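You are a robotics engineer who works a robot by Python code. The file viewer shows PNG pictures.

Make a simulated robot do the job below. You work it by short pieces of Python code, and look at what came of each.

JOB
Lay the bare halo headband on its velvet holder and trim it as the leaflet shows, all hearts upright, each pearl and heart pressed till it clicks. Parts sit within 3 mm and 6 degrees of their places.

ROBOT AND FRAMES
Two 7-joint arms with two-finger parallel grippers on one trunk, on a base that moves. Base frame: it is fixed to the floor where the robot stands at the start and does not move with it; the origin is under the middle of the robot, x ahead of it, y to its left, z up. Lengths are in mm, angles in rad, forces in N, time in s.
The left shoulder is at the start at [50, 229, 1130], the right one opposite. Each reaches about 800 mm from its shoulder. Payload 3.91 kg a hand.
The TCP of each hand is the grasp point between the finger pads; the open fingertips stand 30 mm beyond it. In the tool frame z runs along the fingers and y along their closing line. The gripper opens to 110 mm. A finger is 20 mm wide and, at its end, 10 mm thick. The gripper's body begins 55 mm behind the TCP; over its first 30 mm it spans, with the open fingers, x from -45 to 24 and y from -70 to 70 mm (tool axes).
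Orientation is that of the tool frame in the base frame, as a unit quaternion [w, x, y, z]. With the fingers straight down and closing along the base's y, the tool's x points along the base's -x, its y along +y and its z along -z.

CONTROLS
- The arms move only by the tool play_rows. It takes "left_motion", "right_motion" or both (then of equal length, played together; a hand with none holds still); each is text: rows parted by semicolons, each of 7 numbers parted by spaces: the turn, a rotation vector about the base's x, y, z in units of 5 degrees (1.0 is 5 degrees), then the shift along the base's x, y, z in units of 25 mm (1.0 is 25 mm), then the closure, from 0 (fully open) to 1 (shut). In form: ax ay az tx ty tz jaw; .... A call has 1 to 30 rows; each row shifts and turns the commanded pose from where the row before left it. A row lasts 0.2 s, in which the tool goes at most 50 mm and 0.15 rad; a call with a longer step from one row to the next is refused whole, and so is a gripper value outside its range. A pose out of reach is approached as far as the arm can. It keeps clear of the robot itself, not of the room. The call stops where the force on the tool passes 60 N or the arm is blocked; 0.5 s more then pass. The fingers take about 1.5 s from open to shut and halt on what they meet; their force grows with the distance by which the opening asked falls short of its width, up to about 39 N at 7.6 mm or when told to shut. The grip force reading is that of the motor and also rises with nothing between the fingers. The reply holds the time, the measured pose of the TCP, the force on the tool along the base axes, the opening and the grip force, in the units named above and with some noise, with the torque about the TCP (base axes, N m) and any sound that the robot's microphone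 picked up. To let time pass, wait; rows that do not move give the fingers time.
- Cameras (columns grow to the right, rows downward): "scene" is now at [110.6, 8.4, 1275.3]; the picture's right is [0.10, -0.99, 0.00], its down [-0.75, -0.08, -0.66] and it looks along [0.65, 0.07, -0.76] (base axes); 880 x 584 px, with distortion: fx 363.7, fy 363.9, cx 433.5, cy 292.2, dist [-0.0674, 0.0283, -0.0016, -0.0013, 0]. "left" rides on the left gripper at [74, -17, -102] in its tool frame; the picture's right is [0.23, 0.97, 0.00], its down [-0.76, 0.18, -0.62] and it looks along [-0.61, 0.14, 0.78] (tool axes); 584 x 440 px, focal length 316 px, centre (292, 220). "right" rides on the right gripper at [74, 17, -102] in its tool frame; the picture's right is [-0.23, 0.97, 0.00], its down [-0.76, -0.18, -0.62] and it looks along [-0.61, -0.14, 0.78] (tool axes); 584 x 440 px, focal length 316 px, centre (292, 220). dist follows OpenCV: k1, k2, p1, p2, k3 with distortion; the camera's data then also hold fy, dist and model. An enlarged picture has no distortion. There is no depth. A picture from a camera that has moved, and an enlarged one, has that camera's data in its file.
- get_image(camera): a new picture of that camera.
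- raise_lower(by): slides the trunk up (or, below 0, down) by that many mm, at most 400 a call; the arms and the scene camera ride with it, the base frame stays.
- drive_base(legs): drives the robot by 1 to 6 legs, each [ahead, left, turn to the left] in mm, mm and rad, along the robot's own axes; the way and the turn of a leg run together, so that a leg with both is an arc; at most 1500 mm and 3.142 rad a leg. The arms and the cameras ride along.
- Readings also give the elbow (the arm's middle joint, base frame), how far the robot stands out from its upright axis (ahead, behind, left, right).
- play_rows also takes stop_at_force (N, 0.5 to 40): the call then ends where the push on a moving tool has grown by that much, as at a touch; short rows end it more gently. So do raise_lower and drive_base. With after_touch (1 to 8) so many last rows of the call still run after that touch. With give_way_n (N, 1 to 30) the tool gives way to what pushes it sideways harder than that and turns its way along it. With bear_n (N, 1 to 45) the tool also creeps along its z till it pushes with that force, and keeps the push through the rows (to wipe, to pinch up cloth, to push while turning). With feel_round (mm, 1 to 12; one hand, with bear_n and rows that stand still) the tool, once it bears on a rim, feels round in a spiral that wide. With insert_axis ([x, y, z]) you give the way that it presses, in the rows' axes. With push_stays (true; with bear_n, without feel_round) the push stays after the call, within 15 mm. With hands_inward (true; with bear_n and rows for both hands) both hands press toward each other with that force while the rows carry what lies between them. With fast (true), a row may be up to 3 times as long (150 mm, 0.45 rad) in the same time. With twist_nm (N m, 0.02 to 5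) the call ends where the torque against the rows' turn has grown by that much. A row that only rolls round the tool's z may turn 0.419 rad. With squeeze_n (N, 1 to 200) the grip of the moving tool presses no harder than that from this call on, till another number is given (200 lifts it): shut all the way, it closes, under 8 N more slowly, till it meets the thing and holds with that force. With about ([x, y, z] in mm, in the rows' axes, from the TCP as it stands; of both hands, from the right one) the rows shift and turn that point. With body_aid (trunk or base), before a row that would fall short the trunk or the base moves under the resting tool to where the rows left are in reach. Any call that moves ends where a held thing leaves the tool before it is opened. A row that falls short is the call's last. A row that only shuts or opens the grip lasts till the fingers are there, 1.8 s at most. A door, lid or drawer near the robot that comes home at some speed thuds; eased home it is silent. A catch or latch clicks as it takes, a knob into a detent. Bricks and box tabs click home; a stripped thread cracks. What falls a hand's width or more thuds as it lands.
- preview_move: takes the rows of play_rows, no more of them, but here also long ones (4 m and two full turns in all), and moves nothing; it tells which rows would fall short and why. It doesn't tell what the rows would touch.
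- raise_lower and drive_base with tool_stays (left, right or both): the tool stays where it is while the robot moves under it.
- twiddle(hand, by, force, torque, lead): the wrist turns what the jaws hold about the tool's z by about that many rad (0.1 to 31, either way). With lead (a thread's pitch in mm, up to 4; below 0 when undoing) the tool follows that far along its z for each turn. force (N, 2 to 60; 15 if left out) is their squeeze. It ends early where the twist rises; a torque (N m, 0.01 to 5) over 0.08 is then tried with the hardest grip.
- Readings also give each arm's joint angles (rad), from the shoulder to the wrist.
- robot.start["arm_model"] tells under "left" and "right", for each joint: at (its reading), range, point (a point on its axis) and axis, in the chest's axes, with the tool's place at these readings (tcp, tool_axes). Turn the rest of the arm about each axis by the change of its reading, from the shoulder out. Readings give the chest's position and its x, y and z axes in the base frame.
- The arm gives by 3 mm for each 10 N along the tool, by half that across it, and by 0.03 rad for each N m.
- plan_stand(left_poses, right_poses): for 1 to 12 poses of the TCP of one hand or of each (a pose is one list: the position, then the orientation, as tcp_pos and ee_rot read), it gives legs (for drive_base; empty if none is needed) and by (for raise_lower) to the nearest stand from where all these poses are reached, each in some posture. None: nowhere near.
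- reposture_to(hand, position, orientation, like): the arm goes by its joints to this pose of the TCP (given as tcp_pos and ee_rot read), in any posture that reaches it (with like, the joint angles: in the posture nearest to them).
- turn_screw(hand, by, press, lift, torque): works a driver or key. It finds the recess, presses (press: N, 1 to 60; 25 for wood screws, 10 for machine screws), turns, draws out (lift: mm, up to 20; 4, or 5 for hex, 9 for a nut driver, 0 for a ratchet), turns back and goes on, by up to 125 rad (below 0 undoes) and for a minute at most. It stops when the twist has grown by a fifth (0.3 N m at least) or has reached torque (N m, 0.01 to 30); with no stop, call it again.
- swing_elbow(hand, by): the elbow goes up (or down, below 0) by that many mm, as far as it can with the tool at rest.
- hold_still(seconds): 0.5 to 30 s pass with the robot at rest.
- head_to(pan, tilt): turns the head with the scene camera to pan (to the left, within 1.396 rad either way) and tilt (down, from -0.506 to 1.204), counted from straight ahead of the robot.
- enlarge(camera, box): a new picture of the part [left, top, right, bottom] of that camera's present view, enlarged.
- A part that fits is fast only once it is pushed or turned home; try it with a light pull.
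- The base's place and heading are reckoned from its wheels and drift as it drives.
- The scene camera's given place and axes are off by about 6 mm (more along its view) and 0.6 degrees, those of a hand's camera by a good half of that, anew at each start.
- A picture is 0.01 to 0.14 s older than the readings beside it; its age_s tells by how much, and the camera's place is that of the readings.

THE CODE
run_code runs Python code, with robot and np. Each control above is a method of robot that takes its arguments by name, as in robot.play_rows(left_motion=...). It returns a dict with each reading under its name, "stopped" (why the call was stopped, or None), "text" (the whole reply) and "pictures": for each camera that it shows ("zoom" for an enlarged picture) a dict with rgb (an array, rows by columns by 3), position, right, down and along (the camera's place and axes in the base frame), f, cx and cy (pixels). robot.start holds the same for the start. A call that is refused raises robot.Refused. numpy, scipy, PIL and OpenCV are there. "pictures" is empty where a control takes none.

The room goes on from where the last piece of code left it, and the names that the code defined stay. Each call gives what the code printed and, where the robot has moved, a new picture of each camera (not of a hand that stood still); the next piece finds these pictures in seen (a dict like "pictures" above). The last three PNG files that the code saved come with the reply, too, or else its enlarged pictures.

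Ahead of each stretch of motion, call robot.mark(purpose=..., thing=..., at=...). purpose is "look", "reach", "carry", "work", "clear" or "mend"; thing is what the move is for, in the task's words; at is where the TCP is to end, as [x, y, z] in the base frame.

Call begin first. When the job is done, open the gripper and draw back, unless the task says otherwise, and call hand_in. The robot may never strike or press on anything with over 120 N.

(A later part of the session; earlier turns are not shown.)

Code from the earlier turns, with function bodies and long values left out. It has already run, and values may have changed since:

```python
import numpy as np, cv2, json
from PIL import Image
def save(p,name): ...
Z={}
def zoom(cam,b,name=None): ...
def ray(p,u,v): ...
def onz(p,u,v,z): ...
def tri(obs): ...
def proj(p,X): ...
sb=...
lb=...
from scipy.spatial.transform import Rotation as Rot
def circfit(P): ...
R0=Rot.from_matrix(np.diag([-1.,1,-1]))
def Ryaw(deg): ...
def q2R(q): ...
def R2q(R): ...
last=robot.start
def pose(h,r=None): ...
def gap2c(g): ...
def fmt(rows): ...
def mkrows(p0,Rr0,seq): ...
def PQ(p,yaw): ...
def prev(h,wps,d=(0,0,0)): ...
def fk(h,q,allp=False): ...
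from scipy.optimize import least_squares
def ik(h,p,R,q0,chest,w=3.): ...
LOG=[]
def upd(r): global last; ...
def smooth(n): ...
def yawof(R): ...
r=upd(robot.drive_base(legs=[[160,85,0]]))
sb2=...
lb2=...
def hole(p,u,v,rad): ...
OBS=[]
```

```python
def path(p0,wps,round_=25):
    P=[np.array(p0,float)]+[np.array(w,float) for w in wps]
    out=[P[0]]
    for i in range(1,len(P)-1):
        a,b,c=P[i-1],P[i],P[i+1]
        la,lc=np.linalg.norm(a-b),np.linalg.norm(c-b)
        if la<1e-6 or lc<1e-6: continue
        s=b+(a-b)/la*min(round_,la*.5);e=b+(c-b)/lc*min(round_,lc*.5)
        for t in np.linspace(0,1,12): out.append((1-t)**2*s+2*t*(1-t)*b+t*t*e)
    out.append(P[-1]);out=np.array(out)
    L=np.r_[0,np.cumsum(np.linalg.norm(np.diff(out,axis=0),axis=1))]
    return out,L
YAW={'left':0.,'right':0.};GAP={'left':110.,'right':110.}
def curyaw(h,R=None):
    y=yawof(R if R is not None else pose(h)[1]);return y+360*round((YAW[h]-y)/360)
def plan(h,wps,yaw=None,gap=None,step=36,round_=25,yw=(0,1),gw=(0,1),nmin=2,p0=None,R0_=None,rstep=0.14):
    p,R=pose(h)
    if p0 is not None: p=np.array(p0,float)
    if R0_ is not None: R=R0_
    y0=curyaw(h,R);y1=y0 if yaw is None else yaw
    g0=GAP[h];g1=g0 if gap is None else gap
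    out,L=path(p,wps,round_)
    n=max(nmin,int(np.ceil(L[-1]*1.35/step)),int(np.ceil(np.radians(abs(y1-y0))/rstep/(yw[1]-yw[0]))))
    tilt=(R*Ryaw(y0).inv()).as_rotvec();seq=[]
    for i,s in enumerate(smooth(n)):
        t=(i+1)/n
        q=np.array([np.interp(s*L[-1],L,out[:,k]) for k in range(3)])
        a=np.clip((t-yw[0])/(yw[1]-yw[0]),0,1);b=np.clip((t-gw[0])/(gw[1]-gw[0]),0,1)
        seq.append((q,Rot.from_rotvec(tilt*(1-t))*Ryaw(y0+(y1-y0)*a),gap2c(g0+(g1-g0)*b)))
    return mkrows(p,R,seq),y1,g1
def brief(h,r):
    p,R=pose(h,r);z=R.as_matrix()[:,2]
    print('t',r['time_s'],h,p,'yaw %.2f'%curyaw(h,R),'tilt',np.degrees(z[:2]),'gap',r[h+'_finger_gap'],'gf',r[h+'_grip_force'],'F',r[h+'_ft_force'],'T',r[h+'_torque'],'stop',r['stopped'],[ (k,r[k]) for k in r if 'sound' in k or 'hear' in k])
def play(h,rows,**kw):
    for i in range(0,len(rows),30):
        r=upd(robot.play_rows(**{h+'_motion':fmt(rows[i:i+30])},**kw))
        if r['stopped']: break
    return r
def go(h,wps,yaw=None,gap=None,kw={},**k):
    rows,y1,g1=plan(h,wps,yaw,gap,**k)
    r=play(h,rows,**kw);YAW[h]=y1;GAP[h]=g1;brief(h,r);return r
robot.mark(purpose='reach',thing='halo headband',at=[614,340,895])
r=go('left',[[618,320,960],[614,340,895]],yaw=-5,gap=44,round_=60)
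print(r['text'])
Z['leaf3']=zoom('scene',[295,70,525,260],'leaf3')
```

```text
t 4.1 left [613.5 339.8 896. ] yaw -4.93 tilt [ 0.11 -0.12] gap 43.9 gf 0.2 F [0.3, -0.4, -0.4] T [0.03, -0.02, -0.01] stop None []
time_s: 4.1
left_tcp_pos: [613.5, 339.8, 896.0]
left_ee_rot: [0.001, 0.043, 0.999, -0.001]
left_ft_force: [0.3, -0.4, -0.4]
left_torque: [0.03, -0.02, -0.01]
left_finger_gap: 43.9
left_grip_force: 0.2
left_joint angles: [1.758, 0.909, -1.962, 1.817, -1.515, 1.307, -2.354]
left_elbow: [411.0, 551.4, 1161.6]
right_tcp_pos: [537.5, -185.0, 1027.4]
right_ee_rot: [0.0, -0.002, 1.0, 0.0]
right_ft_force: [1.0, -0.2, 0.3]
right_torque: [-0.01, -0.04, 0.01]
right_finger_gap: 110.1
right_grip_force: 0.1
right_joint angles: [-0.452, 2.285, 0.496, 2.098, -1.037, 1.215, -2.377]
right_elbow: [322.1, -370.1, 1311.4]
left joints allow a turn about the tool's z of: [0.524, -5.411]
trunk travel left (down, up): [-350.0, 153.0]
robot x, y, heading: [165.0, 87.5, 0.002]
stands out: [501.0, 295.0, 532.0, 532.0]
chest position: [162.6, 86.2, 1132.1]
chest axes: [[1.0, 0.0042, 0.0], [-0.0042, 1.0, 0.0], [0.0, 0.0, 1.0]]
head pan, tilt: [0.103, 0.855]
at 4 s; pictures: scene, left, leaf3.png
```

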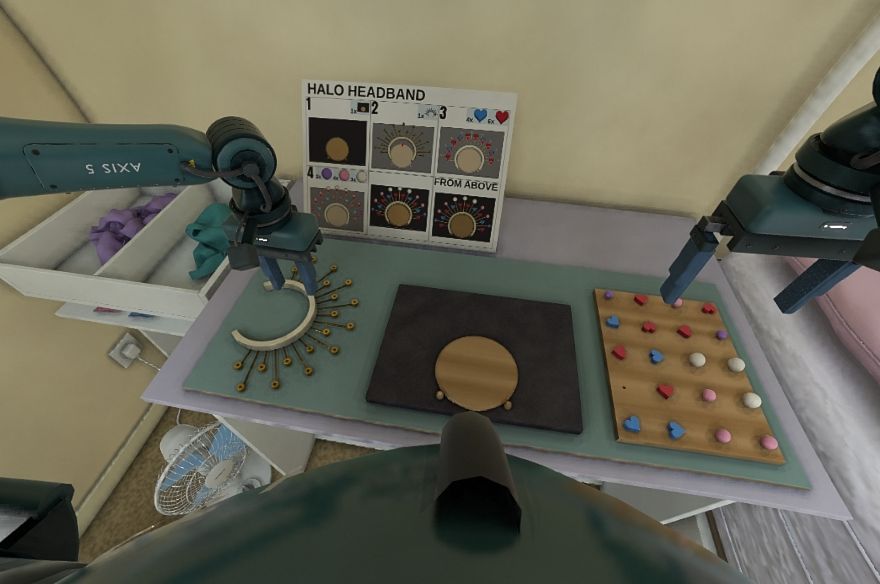

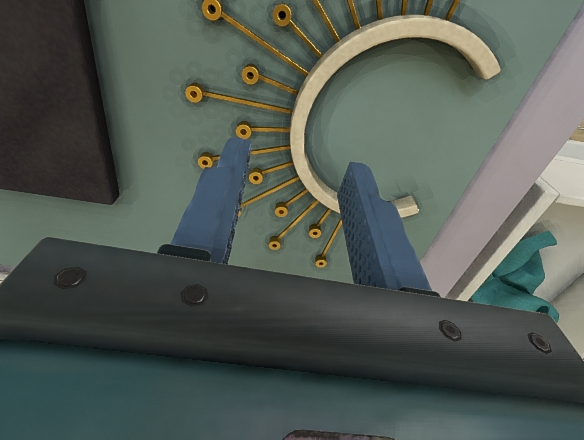

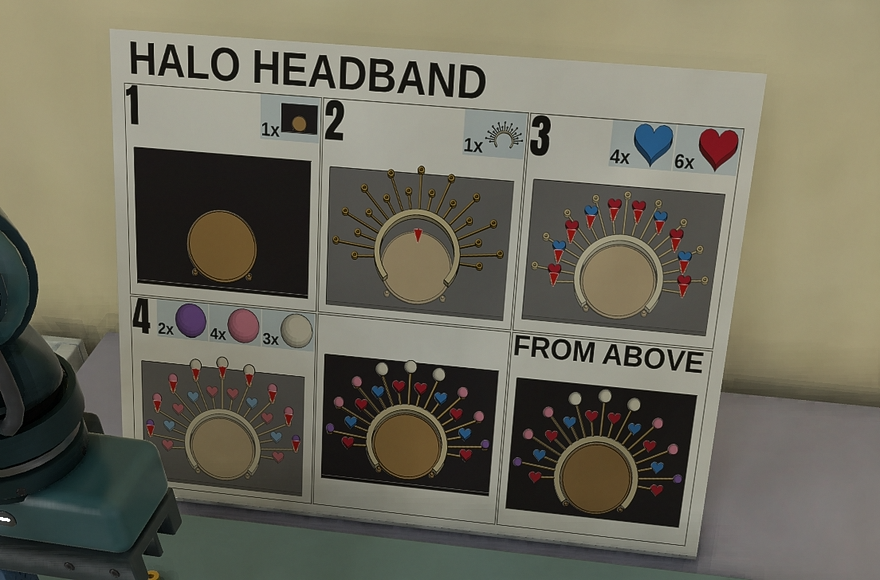

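```python
Z['lf6']=zoom('scene',[425,190,500,245],'lf6')
Z['lf5']=zoom('scene',[362,180,437,235],'lf5')
Z['lf3']=zoom('scene',[435,122,510,182],'lf3')
```

```text
at 4 s; pictures: lf6.png, lf5.png, lf3.png
```

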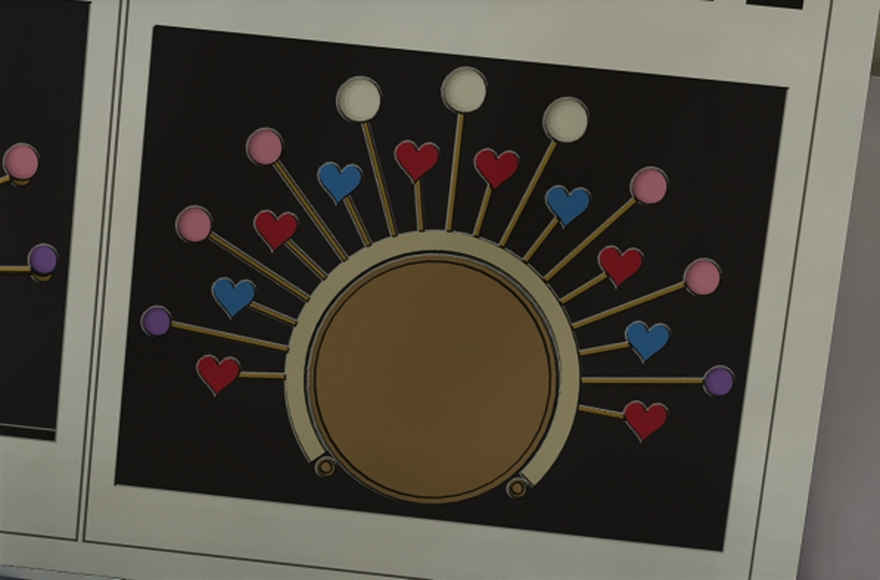

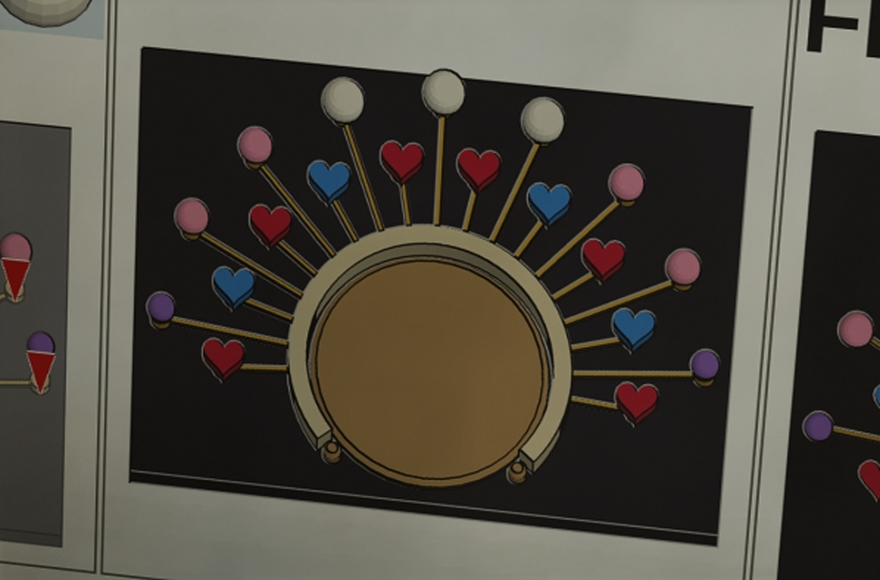

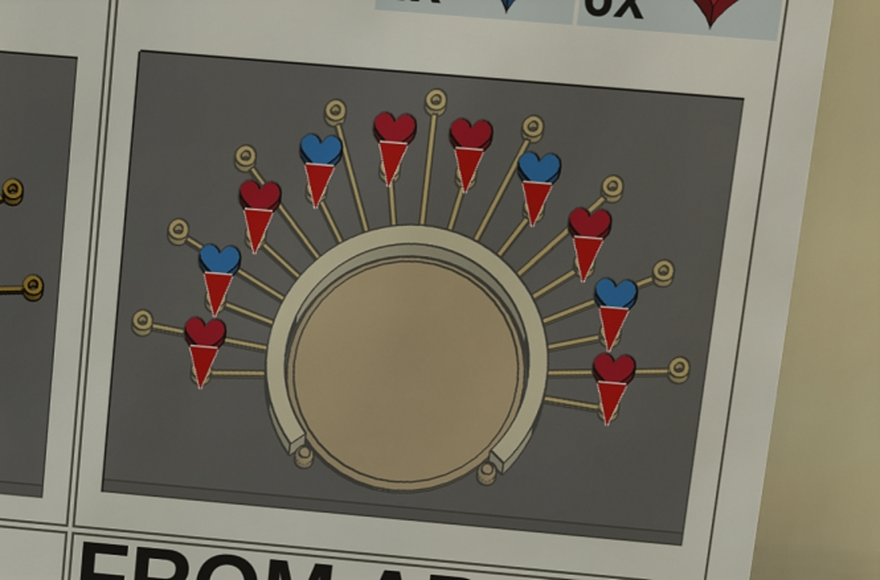

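```python
Z['Lband3']=zoom('left',[175,0,385,160],'Lband3')
Z['Lband3b']=zoom('left',[200,140,430,290],'Lband3b')
Z['Lband3c']=zoom('left',[330,0,520,140],'Lband3c')
```

```text
at 4 s; pictures: Lband3.png, Lband3b.png, Lband3c.png
```

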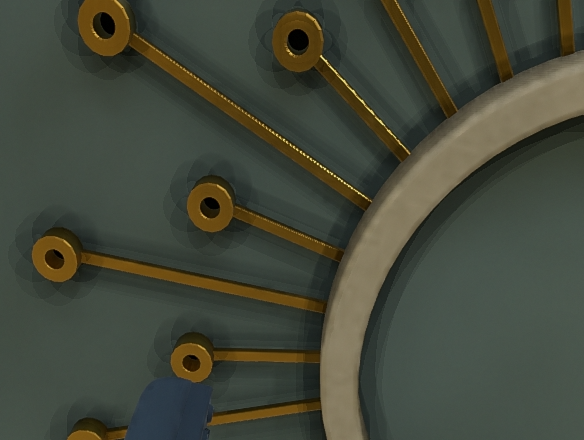

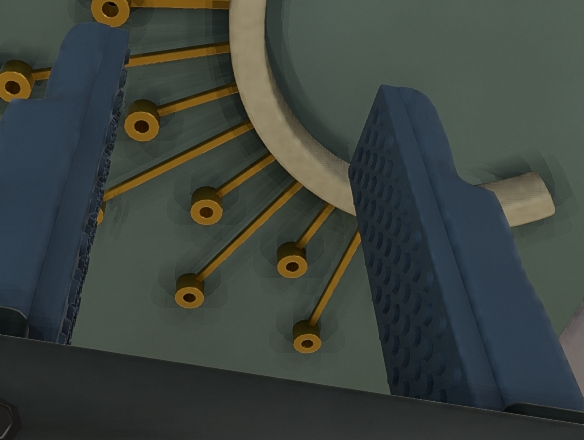

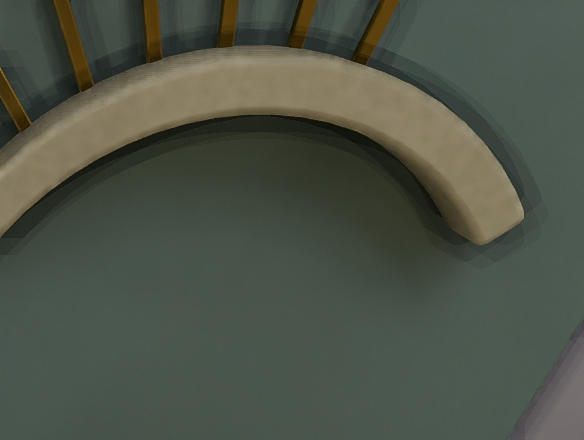

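```python
lb3={12:(104,24),13:(298,40),11:(210,205),10:(54,258),9:(191,363)}
lb3b={8:(14,81),7:(142,127),5:(206,213),4:(189,298),3:(292,267),2:(307,343)}
for nm,cam,D,rad in [('Lband3','left',lb3,15),('Lband3b','left',lb3b,9.5)]:
    Z[nm]['cam']=cam;dd=[]
    for k,(u,v) in D.items():
        a=hole(Z[nm],u,v,rad)
        if np.hypot(a[0]-u,a[1]-v)>2: a=(u,v)
        dd.append(np.hypot(a[0]-u,a[1]-v));OBS.append((nm,('b',k),a))
    print(np.round(dd,1))
OBS=[o for o in OBS if not(o[0]=='Lband' and o[1][1] in (4,2,12,10))]
for n in ['band','Lband','hold','Lhold','tray','Rtray']: Z[n]['stand']=1
for n,c in dict(hold='scene',Lhold='left',tray='scene',Rtray='right',hold2='scene',tray2='scene',Rtray2='right',Rhold2='right',Lhold2='left').items(): Z[n]['cam']=c
def corr(p,m,odo=None,extra=None):
    B=np.array([p['right'],p['down'],p['along']],float).T
    U,_,Vt=np.linalg.svd(B);B=U@Vt
    o=np.array(p['position'],float)+B@m[:3];B=B@Rot.from_rotvec(np.radians(m[3:6])).as_matrix()
    if extra is not None:
        o=o+extra[:3];B=Rot.from_rotvec(np.radians(extra[3:6])).as_matrix()@B
    if p.get('stand')==1 and odo is not None:
        Q=Rot.from_euler('z',odo[2],degrees=True).as_matrix();o=Q@o+[odo[0],odo[1],0];B=Q@B
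    q=dict(p);q.update(position=o,right=B[:,0],down=B[:,1],along=B[:,2]);return q
def sock(b,k):
    cx,cy,z,th,r1,r2,da=b[:7];a=np.radians(th+(10-k)*da);r=r1 if k%2 else r2
    return np.array([cx+r*np.cos(a),cy+r*np.sin(a),z])
names=sorted({o[0] for o in OBS})
def res(x):
    M={'scene':x[:6],'left':x[6:12]};odo=x[12:15];b=x[15:22];E=x[22:].reshape(-1,6)
    C={n:corr(Z[n],M[Z[n]['cam']],odo,E[i]) for i,n in enumerate(names)}
    r=[(proj(C[n],sock(b,k[1]))[0]-a)/0.8 for n,k,a in OBS]
    return np.r_[np.concatenate(r),x[:6]/[4,4,6,.4,.4,.4],x[6:12]/[2,2,3.5,.25,.25,.25],odo/[4,4,.3],(E/[.3,.3,.3,.06,.06,.06]).ravel()]
x0=np.r_[np.zeros(15),620,408,784,-95,105,138,10.5,np.zeros(6*len(names))]
s=least_squares(res,x0);x=s.x
cov=np.linalg.inv(s.jac.T@s.jac);sd=np.sqrt(np.diag(cov))
print('scene',x[:6],sd[:6]);print('left',x[6:12],sd[6:12]);print('odo',x[12:15],sd[12:15]);print('band',x[15:22],sd[15:22]);print(np.std(s.fun[:2*len(OBS)]))
MNT={'scene':x[:6],'left':x[6:12],'right':np.zeros(6)};ODO=x[12:15];BAND=x[15:22]
EX={n:x[22:].reshape(-1,6)[i] for i,n in enumerate(names)}
def C(n): return corr(Z[n],MNT[Z[n]['cam']],ODO,EX.get(n))
```

```text
[1.  1.  0.  0.6 0.4]
[0.  1.2 1.1 0.7 0.7 0.4]
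scene [ 0.86  0.58 -2.05  0.15  0.14 -0.04] [2.25 2.06 3.33 0.08 0.14 0.15]
left [-0.89  0.77  2.11 -0.16 -0.35  0.33] [1.77 1.79 2.95 0.11 0.12 0.13]
odo [0.44 2.   0.01] [0.89 1.09 0.08]
band [628.12 413.58 777.21 -94.41 108.08 142.04  10.51] [2.29 1.85 2.67 0.16 0.33 0.43 0.01]
0.6881538584502565
at 4 s; pictures: none, as the robot has not moved
```

```python
def draw(p,curves,name,scale=1,pts=[]):
    im=np.ascontiguousarray(np.asarray(p['rgb']).astype(np.uint8))
    if scale!=1: im=cv2.resize(im,None,fx=scale,fy=scale,interpolation=cv2.INTER_CUBIC)
    cols=[(0,255,0),(255,0,255),(0,255,255),(255,255,0),(255,80,80),(255,255,255)]
    for i,c in enumerate(curves):
        uv=(proj(p,c)+.5)*scale-.5
        cv2.polylines(im,[np.round(uv*16).astype(np.int32)],False,cols[i%6],1,cv2.LINE_AA,4)
    for q in pts:
        uv=(proj(p,q)[0]+.5)*scale-.5;cv2.drawMarker(im,(int(round(uv[0])),int(round(uv[1]))),(0,255,0),cv2.MARKER_CROSS,9,1)
    if name: Image.fromarray(im).save(name+'.png')
    return im
def circ(c,r,z,a0=0,a1=360,n=120):
    a=np.radians(np.linspace(a0,a1,n));return np.c_[c[0]+r*np.cos(a),c[1]+r*np.sin(a),np.full(n,z)]
for lab,o in dict(endnear_out=[('Lband3c',523,214),('Lband2',578,152),('band2',193,320)],endnear_in=[('Lband3c',483,244),('Lband2',556,163),('band2',207,308)],endfar_out=[('Lband3b',553,214),('Lband2',403,366),('band2',322,125)],).items():
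    X,e=tri([(C(n),u,v) for n,u,v in o]);print(lab,X,e,np.linalg.norm(X[:2]-BAND[:2]),np.degrees(np.arctan2(*(X[:2]-BAND[:2])[::-1]))-BAND[3])
th=BAND[3]
cv=[circ(BAND,64,787,th-130,th+130),circ(BAND,74,787,th-130,th+130),circ(BAND,64,771,th-130,th+130),circ(BAND,74,771,th-130,th+130)]
draw(C('band2'),cv,'o1',1.3);draw(C('Lband2'),cv,'o2',2);draw(C('Lband3c'),cv,'o3',1.5)
```

```text
Traceback (most recent call last):
  File "code15", line 16, in <module>
    X,e=tri([(C(n),u,v) for n,u,v in o]);print(lab,X,e,np.linalg.norm(X[:2]-BAND[:2]),np.degrees(np.arctan2(*(X[:2]-BAND[:2])[::-1]))-BAND[3])
              ~^^^
  File "code14", line 38, in C
    def C(n): return corr(Z[n],MNT[Z[n]['cam']],ODO,EX.get(n))
                                   ~~~~^^^^^^^
KeyError: 'cam'
at 4 s; pictures: none, as the robot has not moved
```

```python
Z['Lband3c']['cam']='left'
def zoom(cam,b,name=None):
    p=robot.enlarge(camera=cam,box=[int(x) for x in b])['pictures']['zoom'];p['cam']=cam
    if name: save(p,name+'.png')
    return p
for lab,o in dict(endnear_out=[('Lband3c',523,214),('Lband2',578,152),('band2',193,320)],endnear_in=[('Lband3c',483,244),('Lband2',556,163),('band2',207,308)],endfar_out=[('Lband3b',553,214),('Lband2',403,366),('band2',322,125)],).items():
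    X,e=tri([(C(n),u,v) for n,u,v in o]);print(lab,X,e,np.linalg.norm(X[:2]-BAND[:2]),np.degrees(np.arctan2(*(X[:2]-BAND[:2])[::-1]))-BAND[3])
th=BAND[3]
cv=[circ(BAND,64,787,th-130,th+130),circ(BAND,74,787,th-130,th+130),circ(BAND,64,771,th-130,th+130),circ(BAND,74,771,th-130,th+130)]
draw(C('band2'),cv,'o1',1.3);draw(C('Lband2'),cv,'o2',2);draw(C('Lband3c'),cv,'o3',1.5)
```

```text
endnear_out [574.84 464.61 783.68] [0.27, 0.66, 0.65] 73.77941317413216 230.6472126863452
endnear_in [581.3  460.36 783.03] [0.6, 0.49, 0.77] 66.18192512884721 229.43669002400924
endfar_out [686.72 453.68 787.14] [0.13, 0.08, 0.15] 71.00542565249218 128.7945221105401
at 4 s; pictures: o1.png, o2.png, o3.png
```

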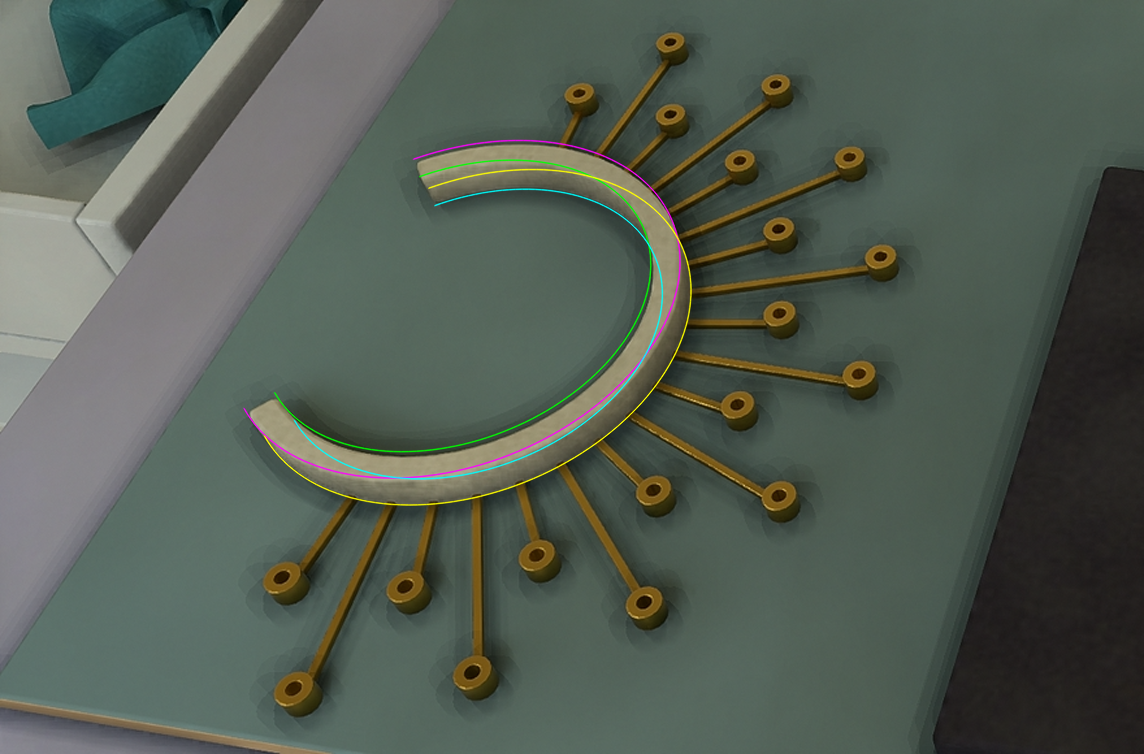

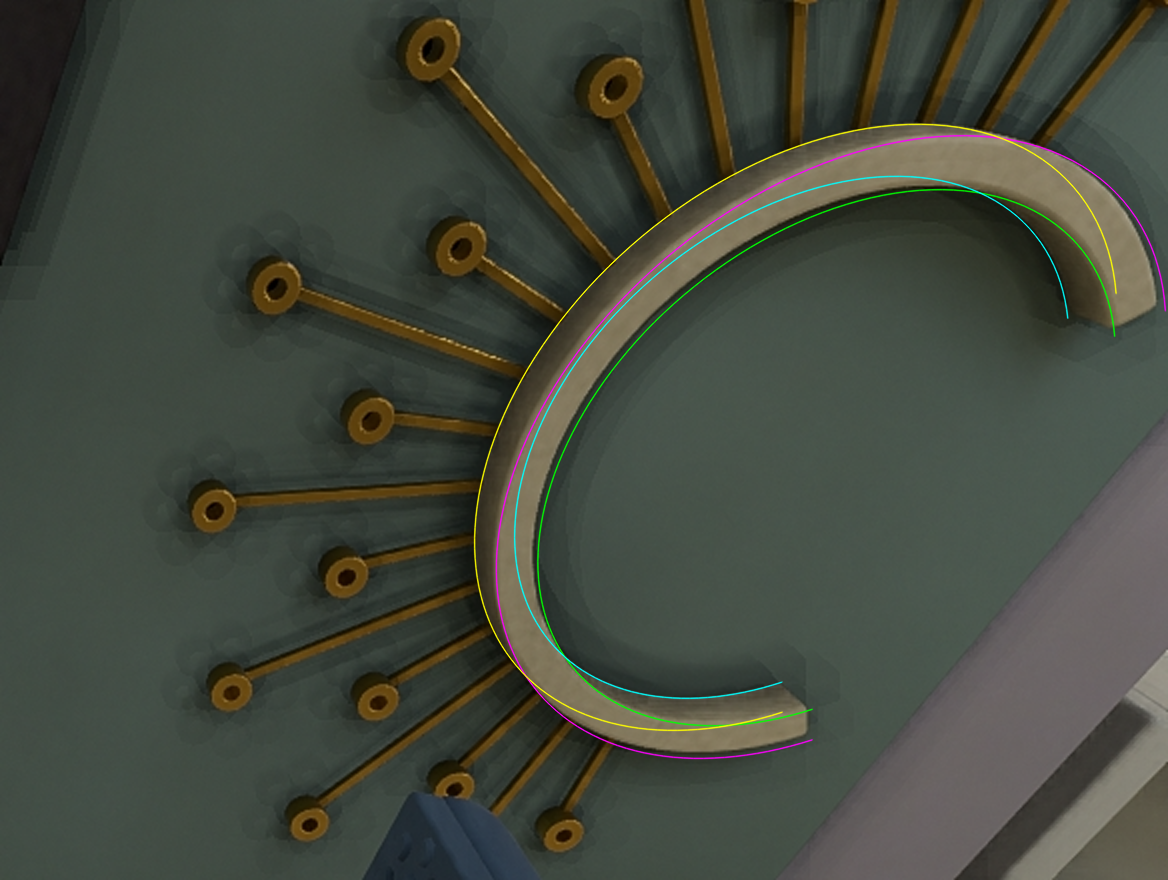

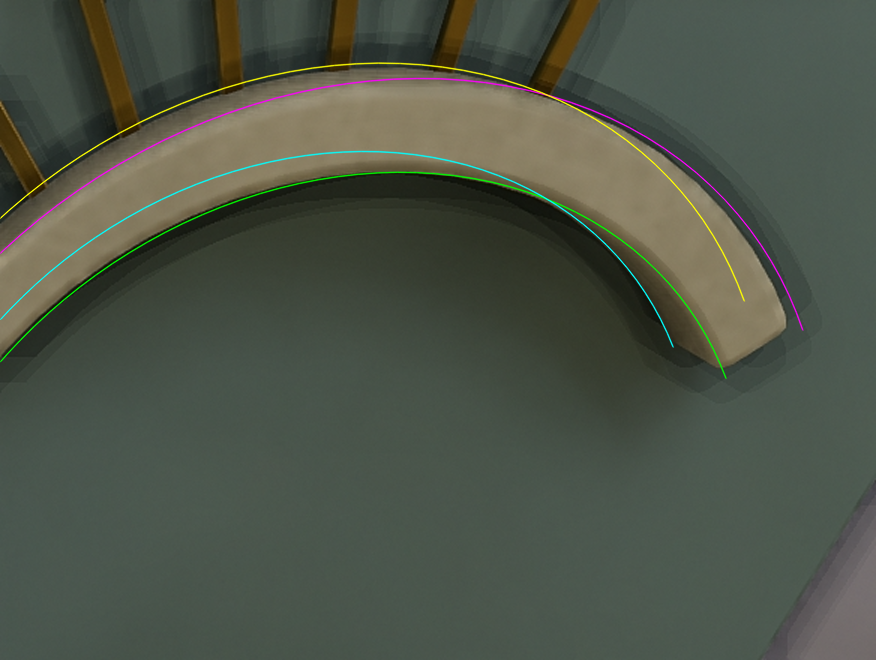

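```python
def fingers(h,r=None,gap=None):
    r=r or last;p,R=pose(h,r);g=r[h+'_finger_gap'] if gap is None else gap;out=[]
    for s in (1,-1):
        y0,y1=s*g/2,s*(g/2+10)
        out.append(R.apply([[10,y0,-20],[10,y0,30],[-10,y0,30],[-10,y0,-20]])+p)
        out.append(R.apply([[10,y0,30],[10,y1,30],[10,y1,15]])+p)
    return out
Z['fL']=zoom('left',[190,125,400,250])
draw(C('fL'),fingers('left'),'o1',2)
Z['fS']=zoom('scene',[245,240,335,305])
draw(C('fS'),fingers('left'),'o2',1)
```

```text
at 4 s; pictures: o1.png, o2.png
```

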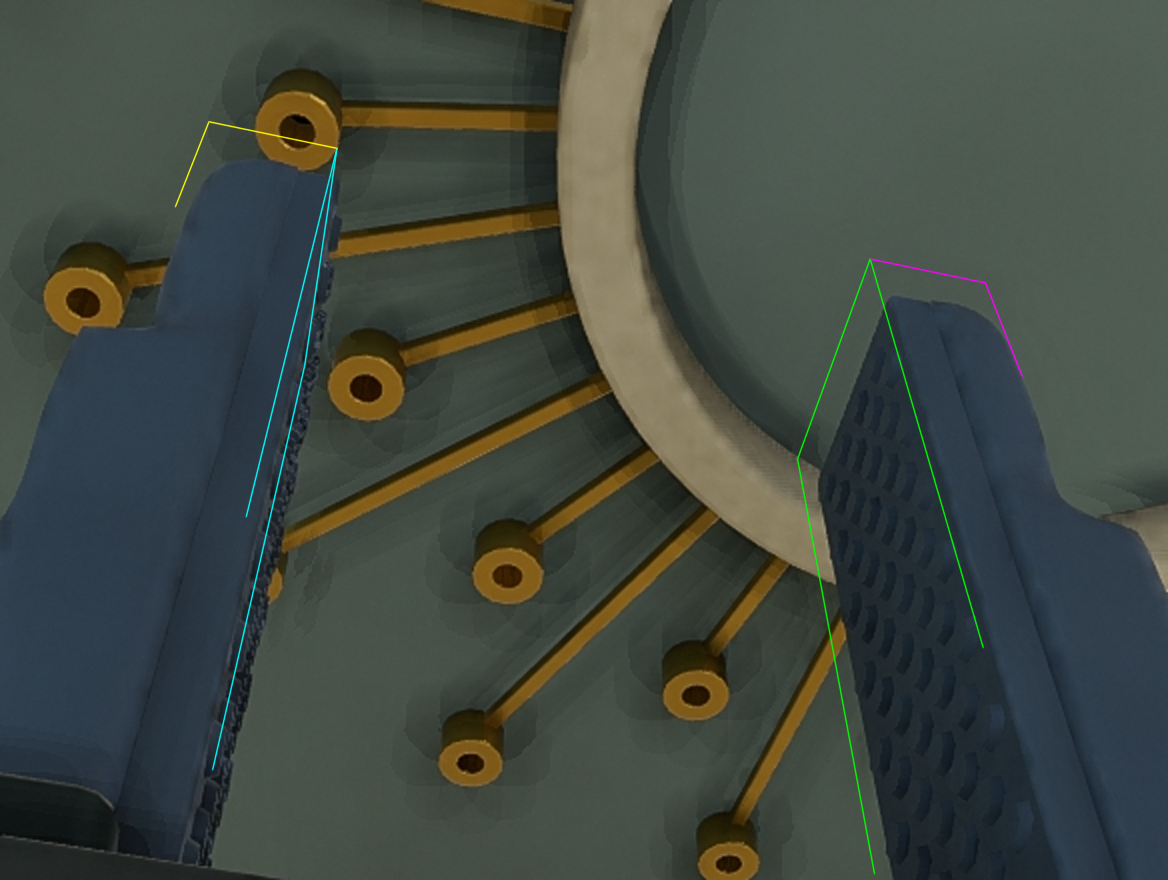

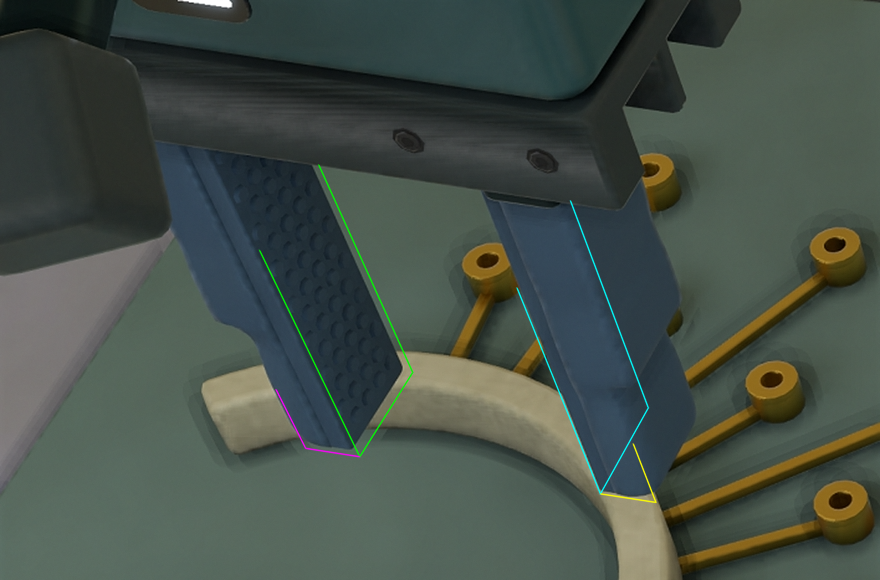

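```python
rL3=last
FO=[('fL',rL3,(1,1),(888/2,297/2)),('fL',rL3,(-1,1),(819/2,480/2)),('fL',rL3,(1,-1),(336/2,175/2)),
    ('fS',rL3,(1,1),(352,451)),('fS',rL3,(-1,1),(403,368)),('fS',rL3,(1,-1),(601,492)),
    ('Lhold',robot.start,(1,-1),(161,213)),('Lhold',robot.start,(-1,-1),(161,283)),('Lband',robot.start,(1,1),(196,152)),('Lband',robot.start,(-1,1),(156,220))]
names=sorted({o[0] for o in OBS}|{'fS'})
def res(x):
    M={'scene':x[:6],'left':x[6:12]};odo=x[12:15];b=x[15:22];F=x[22:25];E=x[25:].reshape(-1,6)
    Cc={n:corr(Z[n],M[Z[n]['cam']],odo,E[i]) for i,n in enumerate(names)}
    r=[(proj(Cc[n],sock(b,k[1]))[0]-a)/0.8 for n,k,a in OBS]
    for n,rr,(sx,sy),a in FO:
        p,R=pose('left',rr);X=p+R.apply([sx*F[0],sy*(rr['left_finger_gap']/2+F[1]),F[2]])
        c=Cc[n] if n=='fS' else corr(Z[n],M['left'])
        r.append((proj(c,X)[0]-a)/2)
    return np.r_[np.concatenate(r),x[:6]/[4,4,6,.4,.4,.4],x[6:12]/[2,2,3.5,.25,.25,.25],odo/[4,4,.3],(F-[9.7,.2,29.7])/[.5,.5,.4],(E/[.3,.3,.3,.06,.06,.06]).ravel()]
x0=np.r_[x[:22],9.7,.2,29.7,np.zeros(6*len(names))]
s=least_squares(res,x0);x=s.x
cov=np.linalg.inv(s.jac.T@s.jac);sd=np.sqrt(np.diag(cov))
print('scene',x[:6],sd[:6]);print('left',x[6:12],sd[6:12]);print('odo',x[12:15],sd[12:15]);print('band',x[15:22],sd[15:22]);print('F',x[22:25]);print(np.std(s.fun[:2*len(OBS)]),s.fun[2*len(OBS):2*len(OBS)+20])
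MNT={'scene':x[:6],'left':x[6:12],'right':np.zeros(6)};ODO=x[12:15];BAND=x[15:22]
EX={n:x[25:].reshape(-1,6)[i] for i,n in enumerate(names)}
EX['hold']=EX['band'];EX['tray']=EX['band'];EX['hold2']=EX['band2'];EX['tray2']=EX['band2'];EX['Lhold']=EX['Lband'];EX['Lhold2']=EX['Lband2']
Z['hold3']=zoom('scene',[425,330,530,420],'hold3')
Z['Lv3']=zoom('left',[0,100,150,215],'Lv3')
save(Z['Lhold2'],'Lhold2.png')
```

```text
scene [ 2.26  1.03 -3.12  0.15  0.13 -0.11] [1.48 1.05 1.57 0.08 0.13 0.13]
left [-2.15 -0.58  1.02 -0.2  -0.33  0.3 ] [0.33 0.41 0.87 0.11 0.11 0.11]
odo [0.39 1.95 0.01] [0.86 1.06 0.08]
band [626.64 412.13 777.42 -94.36 108.07 142.02  10.5 ] [0.62 0.5  1.06 0.14 0.32 0.42 0.01]
F [ 9.51  0.91 29.67]
0.6921282103150441 [ 0.71 -2.86  0.33 -1.78  1.17 -0.75 -0.1  -0.26 -0.31  1.29  0.31 -1.37 -0.88  2.16 -0.56  0.69 -1.08  0.64 -0.84  3.19]
at 4 s; pictures: hold3.png, Lv3.png, Lhold2.png
```

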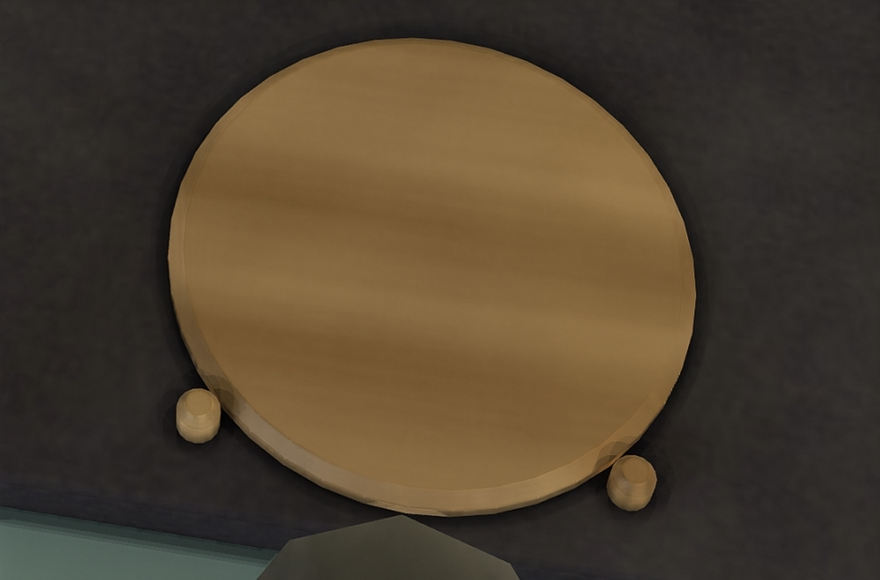

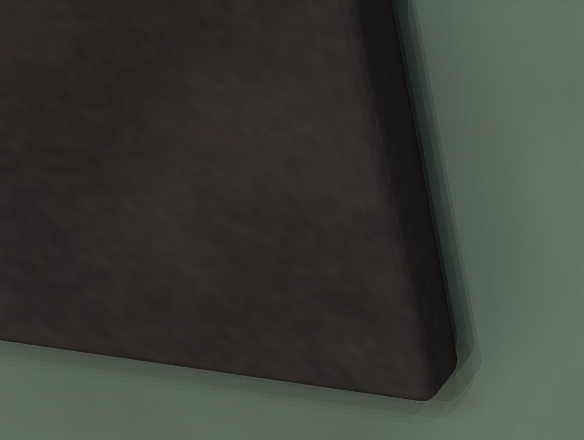

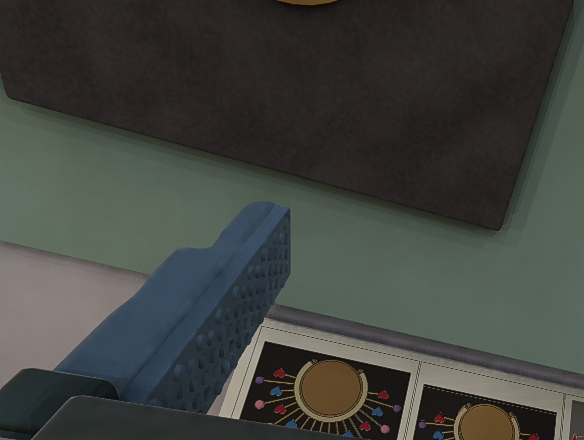

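```python
Z['hold3']['cam']='scene';EX['hold3']=EX['fS'];EX['Lv3']=EX['Lband3']
G={}
for lab,o in dict(pegL=[('hold',304,381),('Lhold',386,162),('hold2',313,404),('hold3',199,402)],pegR=[('hold',550,413),('Lhold',222,115),('hold2',552,442),('hold3',634,470)],
   vFL=[('hold',188,47),('Lhold',431,427),('hold2',175,28),('Lhold2',499,231),('Lv3',429,401)],vFR=[('hold',824,115),('hold2',769,101),('Lhold2',8,97)],vNL=[('hold',36,406),('Lhold',553,176),('hold2',55,421)],vNR=[('hold',821,507),('Lhold',31,17),('hold2',819,541)]).items():
    X,e=tri([(C(n),u,v) for n,u,v in o]);G[lab]=X;print(lab,X,e)
def edgepts(p,c,n=72):
    im=np.asarray(p['rgb']).astype(float);g=im[...,0]-im[...,2]
    from scipy.ndimage import map_coordinates
    out=[]
    for a in np.linspace(0,2*np.pi,n,endpoint=False):
        r=np.arange(20,330,.25);u,v=c[0]+r*np.cos(a),c[1]+r*np.sin(a)
        ok=(u>0)&(v>0)&(u<g.shape[1]-1)&(v<g.shape[0]-1)
        s=map_coordinates(g,[v[ok],u[ok]],order=1);i=np.argmax(s<22)
        if s[i]<22: out.append((u[ok][i],v[ok][i]))
    return np.array(out)
for n,c in [('hold',(446,322)),('hold2',(440,335)),('hold3',(430,275)),('Lhold',(290,205))]:
    e=edgepts(Z[n],c)
    for z in (786,790):
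        P=np.array([onz(C(n),*q,z) for q in e]);cc,r,d=circfit(P);cc,r,d=circfit(P[np.abs(d)<1.5]);print(n,z,cc,round(r,2),round(d.std(),2))
```

```text
pegL [498.87 106.82 797.93] [0.82, 1.14, 0.79, 0.64]
pegR [494.78   9.59 795.17] [0.37, 0.57, 0.35, 0.68]
vFL [711.75 201.1  786.05] [1.14, 1.65, 0.63, 0.34, 0.32]
vFR [ 696.39 -107.85  783.53] [0.25, 0.41, 0.31]
vNL [487.55 214.2  782.01] [0.64, 0.63, 0.56]
vNR [471.49 -96.49 781.04] [0.51, 0.27, 0.27]
hold 786 [548.62  55.62] 63.94 0.44
hold 790 [545.03  55.23] 63.42 0.43
hold2 786 [547.98  55.27] 63.57 0.27
hold2 790 [545.71  55.58] 63.05 0.27
hold3 786 [547.92  55.6 ] 63.41 0.29
hold3 790 [545.66  55.9 ] 62.9 0.29
Lhold 786 [548.87  55.11] 63.82 0.16
Lhold 790 [547.17  55.3 ] 63.09 0.16
at 4 s; pictures: none, as the robot has not moved
```

```python
def crop(p,b,s):
    q=dict(p);im=np.asarray(p['rgb']).astype(np.uint8)[b[1]:b[3],b[0]:b[2]]
    q['rgb']=cv2.resize(im,None,fx=s,fy=s,interpolation=cv2.INTER_CUBIC)
    q['f']=p['f']*s;q['cx']=(p['cx']-b[0]+.5)*s-.5;q['cy']=(p['cy']-b[1]+.5)*s-.5;return q
def gam(q,g=.7):
    q=dict(q);q['rgb']=(255*(np.asarray(q['rgb'])/255.)**g).astype(np.uint8);return q
DC=np.array([547.7,55.4])
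cv=[circ(DC,63.4,782,150,175),circ(DC,63.4,787,150,175),circ(DC,60.4,790,150,175),circ(DC,63.4,787,-30,30),circ(DC,60.4,790,-30,30)]
draw(gam(crop(C('hold'),[280,340,580,460],4)),cv,'o1')
draw(gam(crop(C('hold3'),[160,350,680,540],2.3)),cv,'o2')
draw(gam(crop(C('Lhold'),[180,90,400,310],4)),cv,'o3')
```

```text
at 4 s; pictures: o1.png, o2.png, o3.png
```

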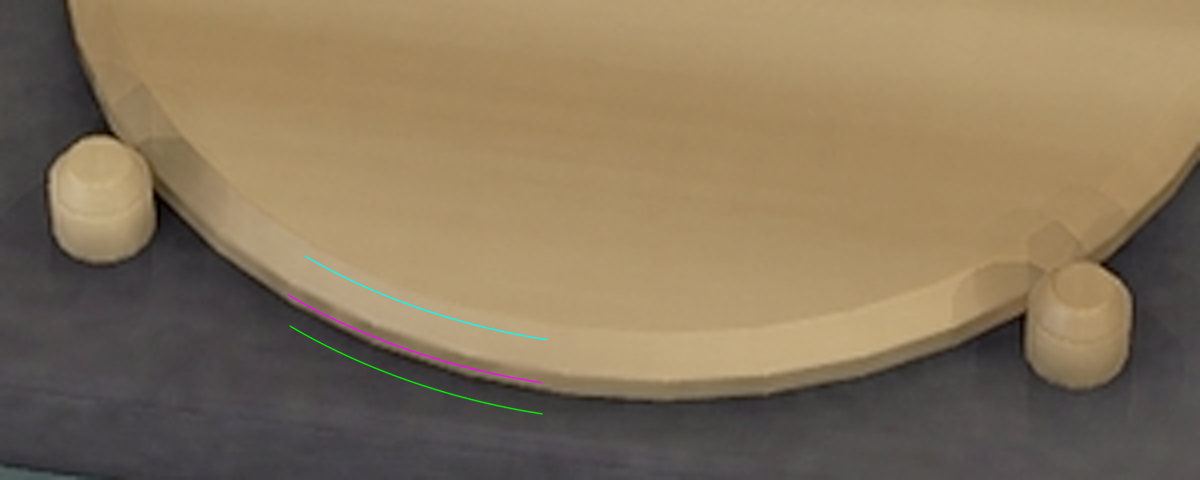

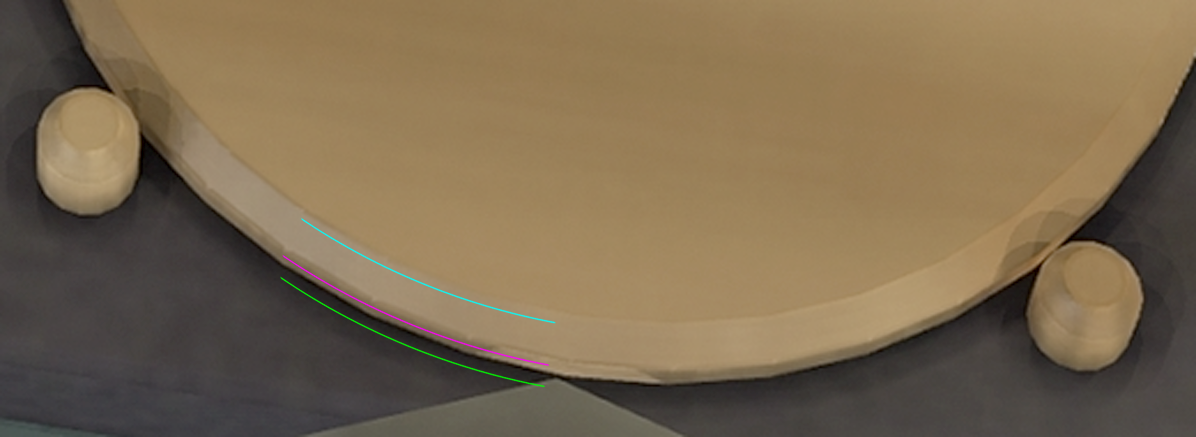

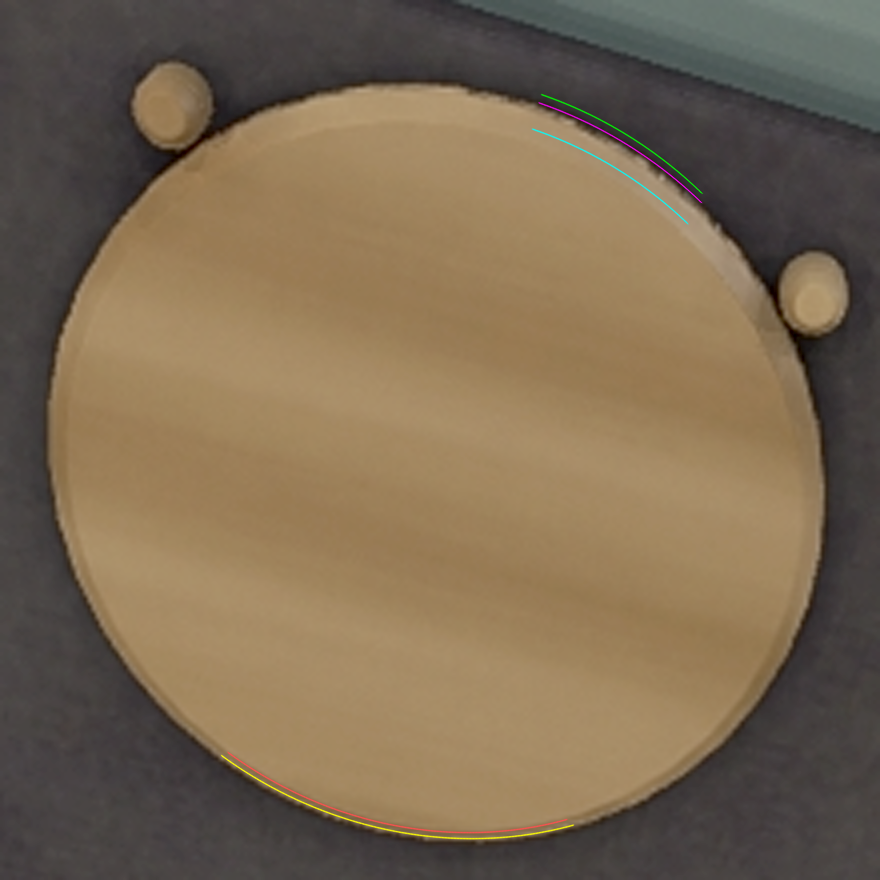

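```python
th=BAND[3];cr=BAND[:2]+68.7*np.array([np.cos(np.radians(th)),np.sin(np.radians(th))]);print(cr)
robot.mark(purpose='reach',thing='halo headband',at=[*cr,809])
r=go('left',[[*cr,850],[*cr,809]],yaw=th+90,gap=26,step=24)
rL4=r
Z['L4']=zoom('left',[170,60,420,250],'L4')
b=BAND
draw(C('L4'),fingers('left')+[circ(BAND,64,786,th-130,th+130),circ(BAND,74,786,th-130,th+130)],'o1',2,pts=[sock(b,k) for k in range(1,20)])
```

```text
[621.42 343.63]
t 5.5 left [621.9 343.2 808.2] yaw -4.70 tilt [-0.12 -0.11] gap 26.3 gf 0.2 F [0.2, 0.4, 0.6] T [0.01, 0.0, -0.02] stop None []
at 5 s; pictures: scene, left, L4.png, o1.png
```

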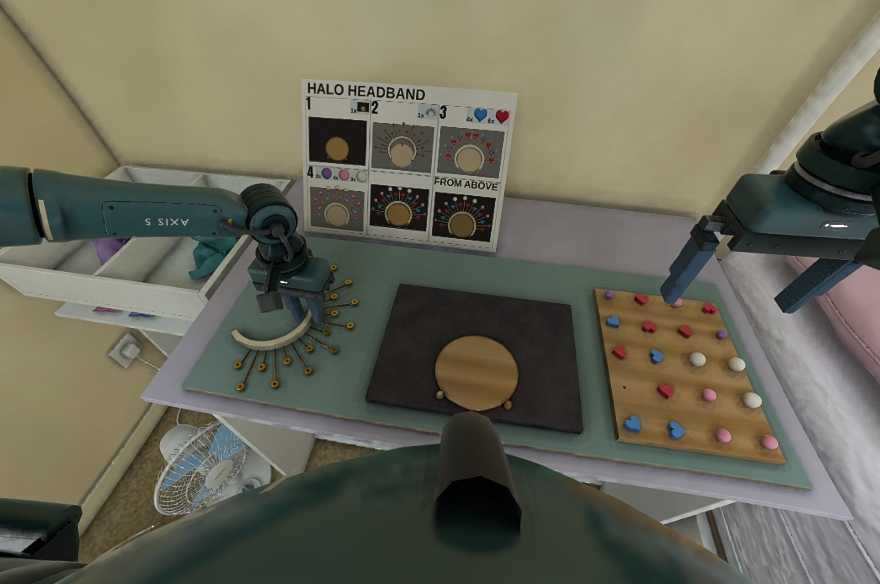

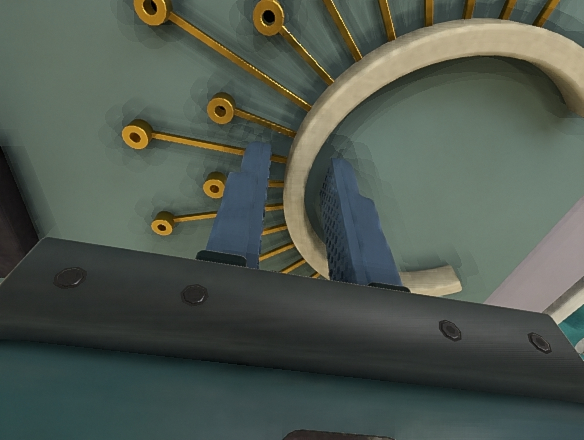

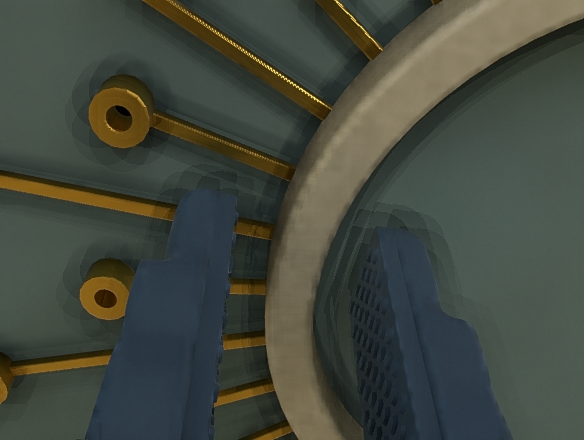

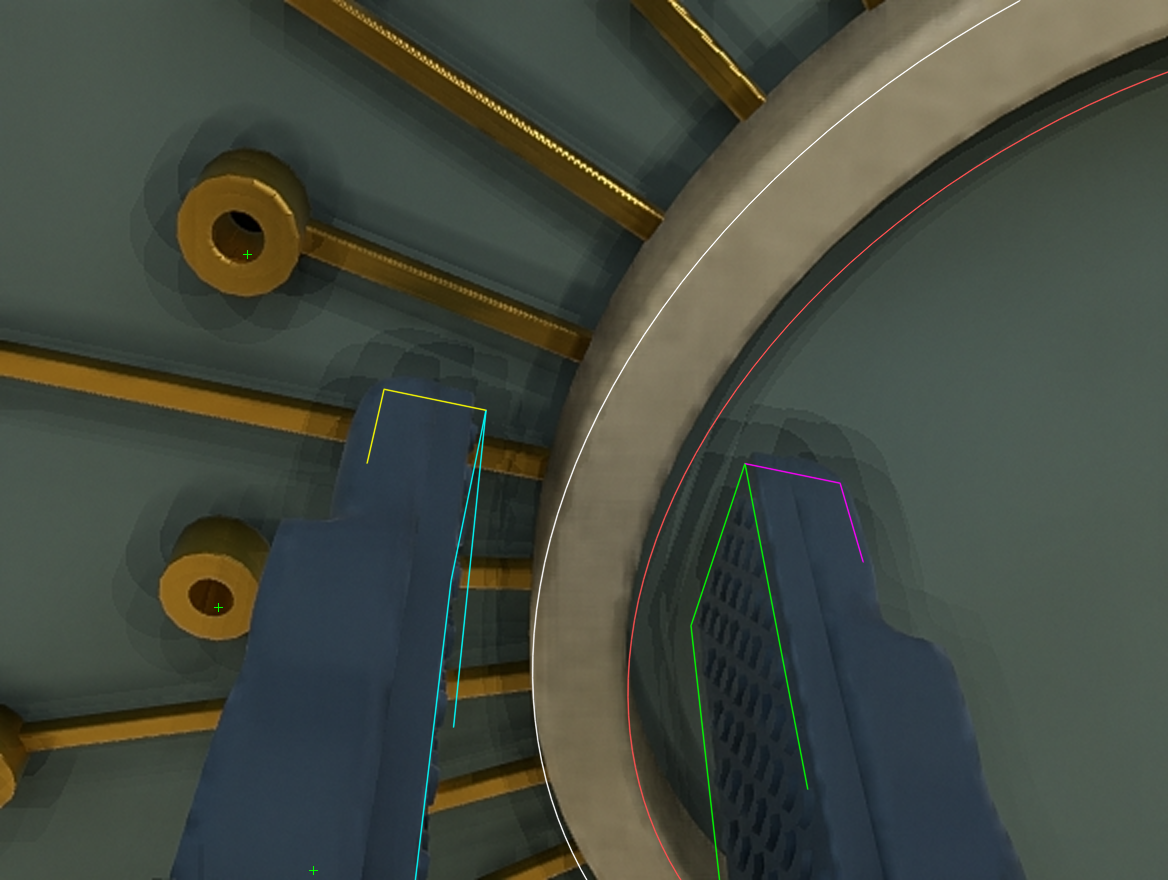

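```python
def camtool(p,h,r=None):
    t,R=pose(h,r);return R.inv().apply(np.array(p['position'])-t)
print(Z['L4']['position'],Z['L4']['along'],camtool(Z['L4'],'left',rL4), camtool(Z['fL'],'left',rL3),camtool(Z['Lband3'],'left',rL3))
for i in range(5):
    r=robot.get_image(camera='left');p=r['pictures']['left']
    print(p['position'],p['along']*1000,p['age_s'],r.get('left_tcp_pos'),r.get('left_ee_rot'),r.get('time_s'))
for i in range(4):
    r=robot.enlarge(camera='left',box=[170,60,420,250]);p=r['pictures']['zoom']
    print(p['position'],p['along']*1000,p['age_s'],r.get('left_tcp_pos'),r.get('left_ee_rot'),r.get('time_s'))
print(r['text'],r.keys())
print(rL4['pictures'].keys(),seen['left']['position'],seen['left']['along'])
```

```text
[546.  332.6 911. ] [ 0.61  0.09 -0.78] [  74.97  -17.   -102.62] [  71.77  -16.34 -102.02] [  71.77  -16.34 -102.02]
[546.  332.6 911. ] [ 614.7   90.3 -783.6] 0.037 None None None
[546.  332.6 911. ] [ 614.7   90.3 -783.6] 0.037 None None None
[546.  332.6 911. ] [ 614.7   90.3 -783.6] 0.037 None None None
[546.  332.6 911. ] [ 614.7   90.3 -783.6] 0.037 None None None
[546.  332.6 911. ] [ 614.7   90.3 -783.6] 0.037 None None None
[546.  332.6 911. ] [ 614.7   90.3 -783.6] 0.037 None None None
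[546.  332.6 911. ] [ 614.7   90.3 -783.6] 0.037 None None None
[546.  332.6 911. ] [ 614.7   90.3 -783.6] 0.037 None None None
[546.  332.6 911. ] [ 614.7   90.3 -783.6] 0.037 None None None
2.32 times; it has an f, cx and cy of its own dict_keys(['stopped', 'text', '2.32 times; it has an f, cx and cy of its own', 'pictures'])
dict_keys([]) [546.  332.6 911. ] [ 0.61  0.09 -0.78]
at 5 s; pictures: 062_zoom.png, 063_zoom.png, 064_zoom.png
```

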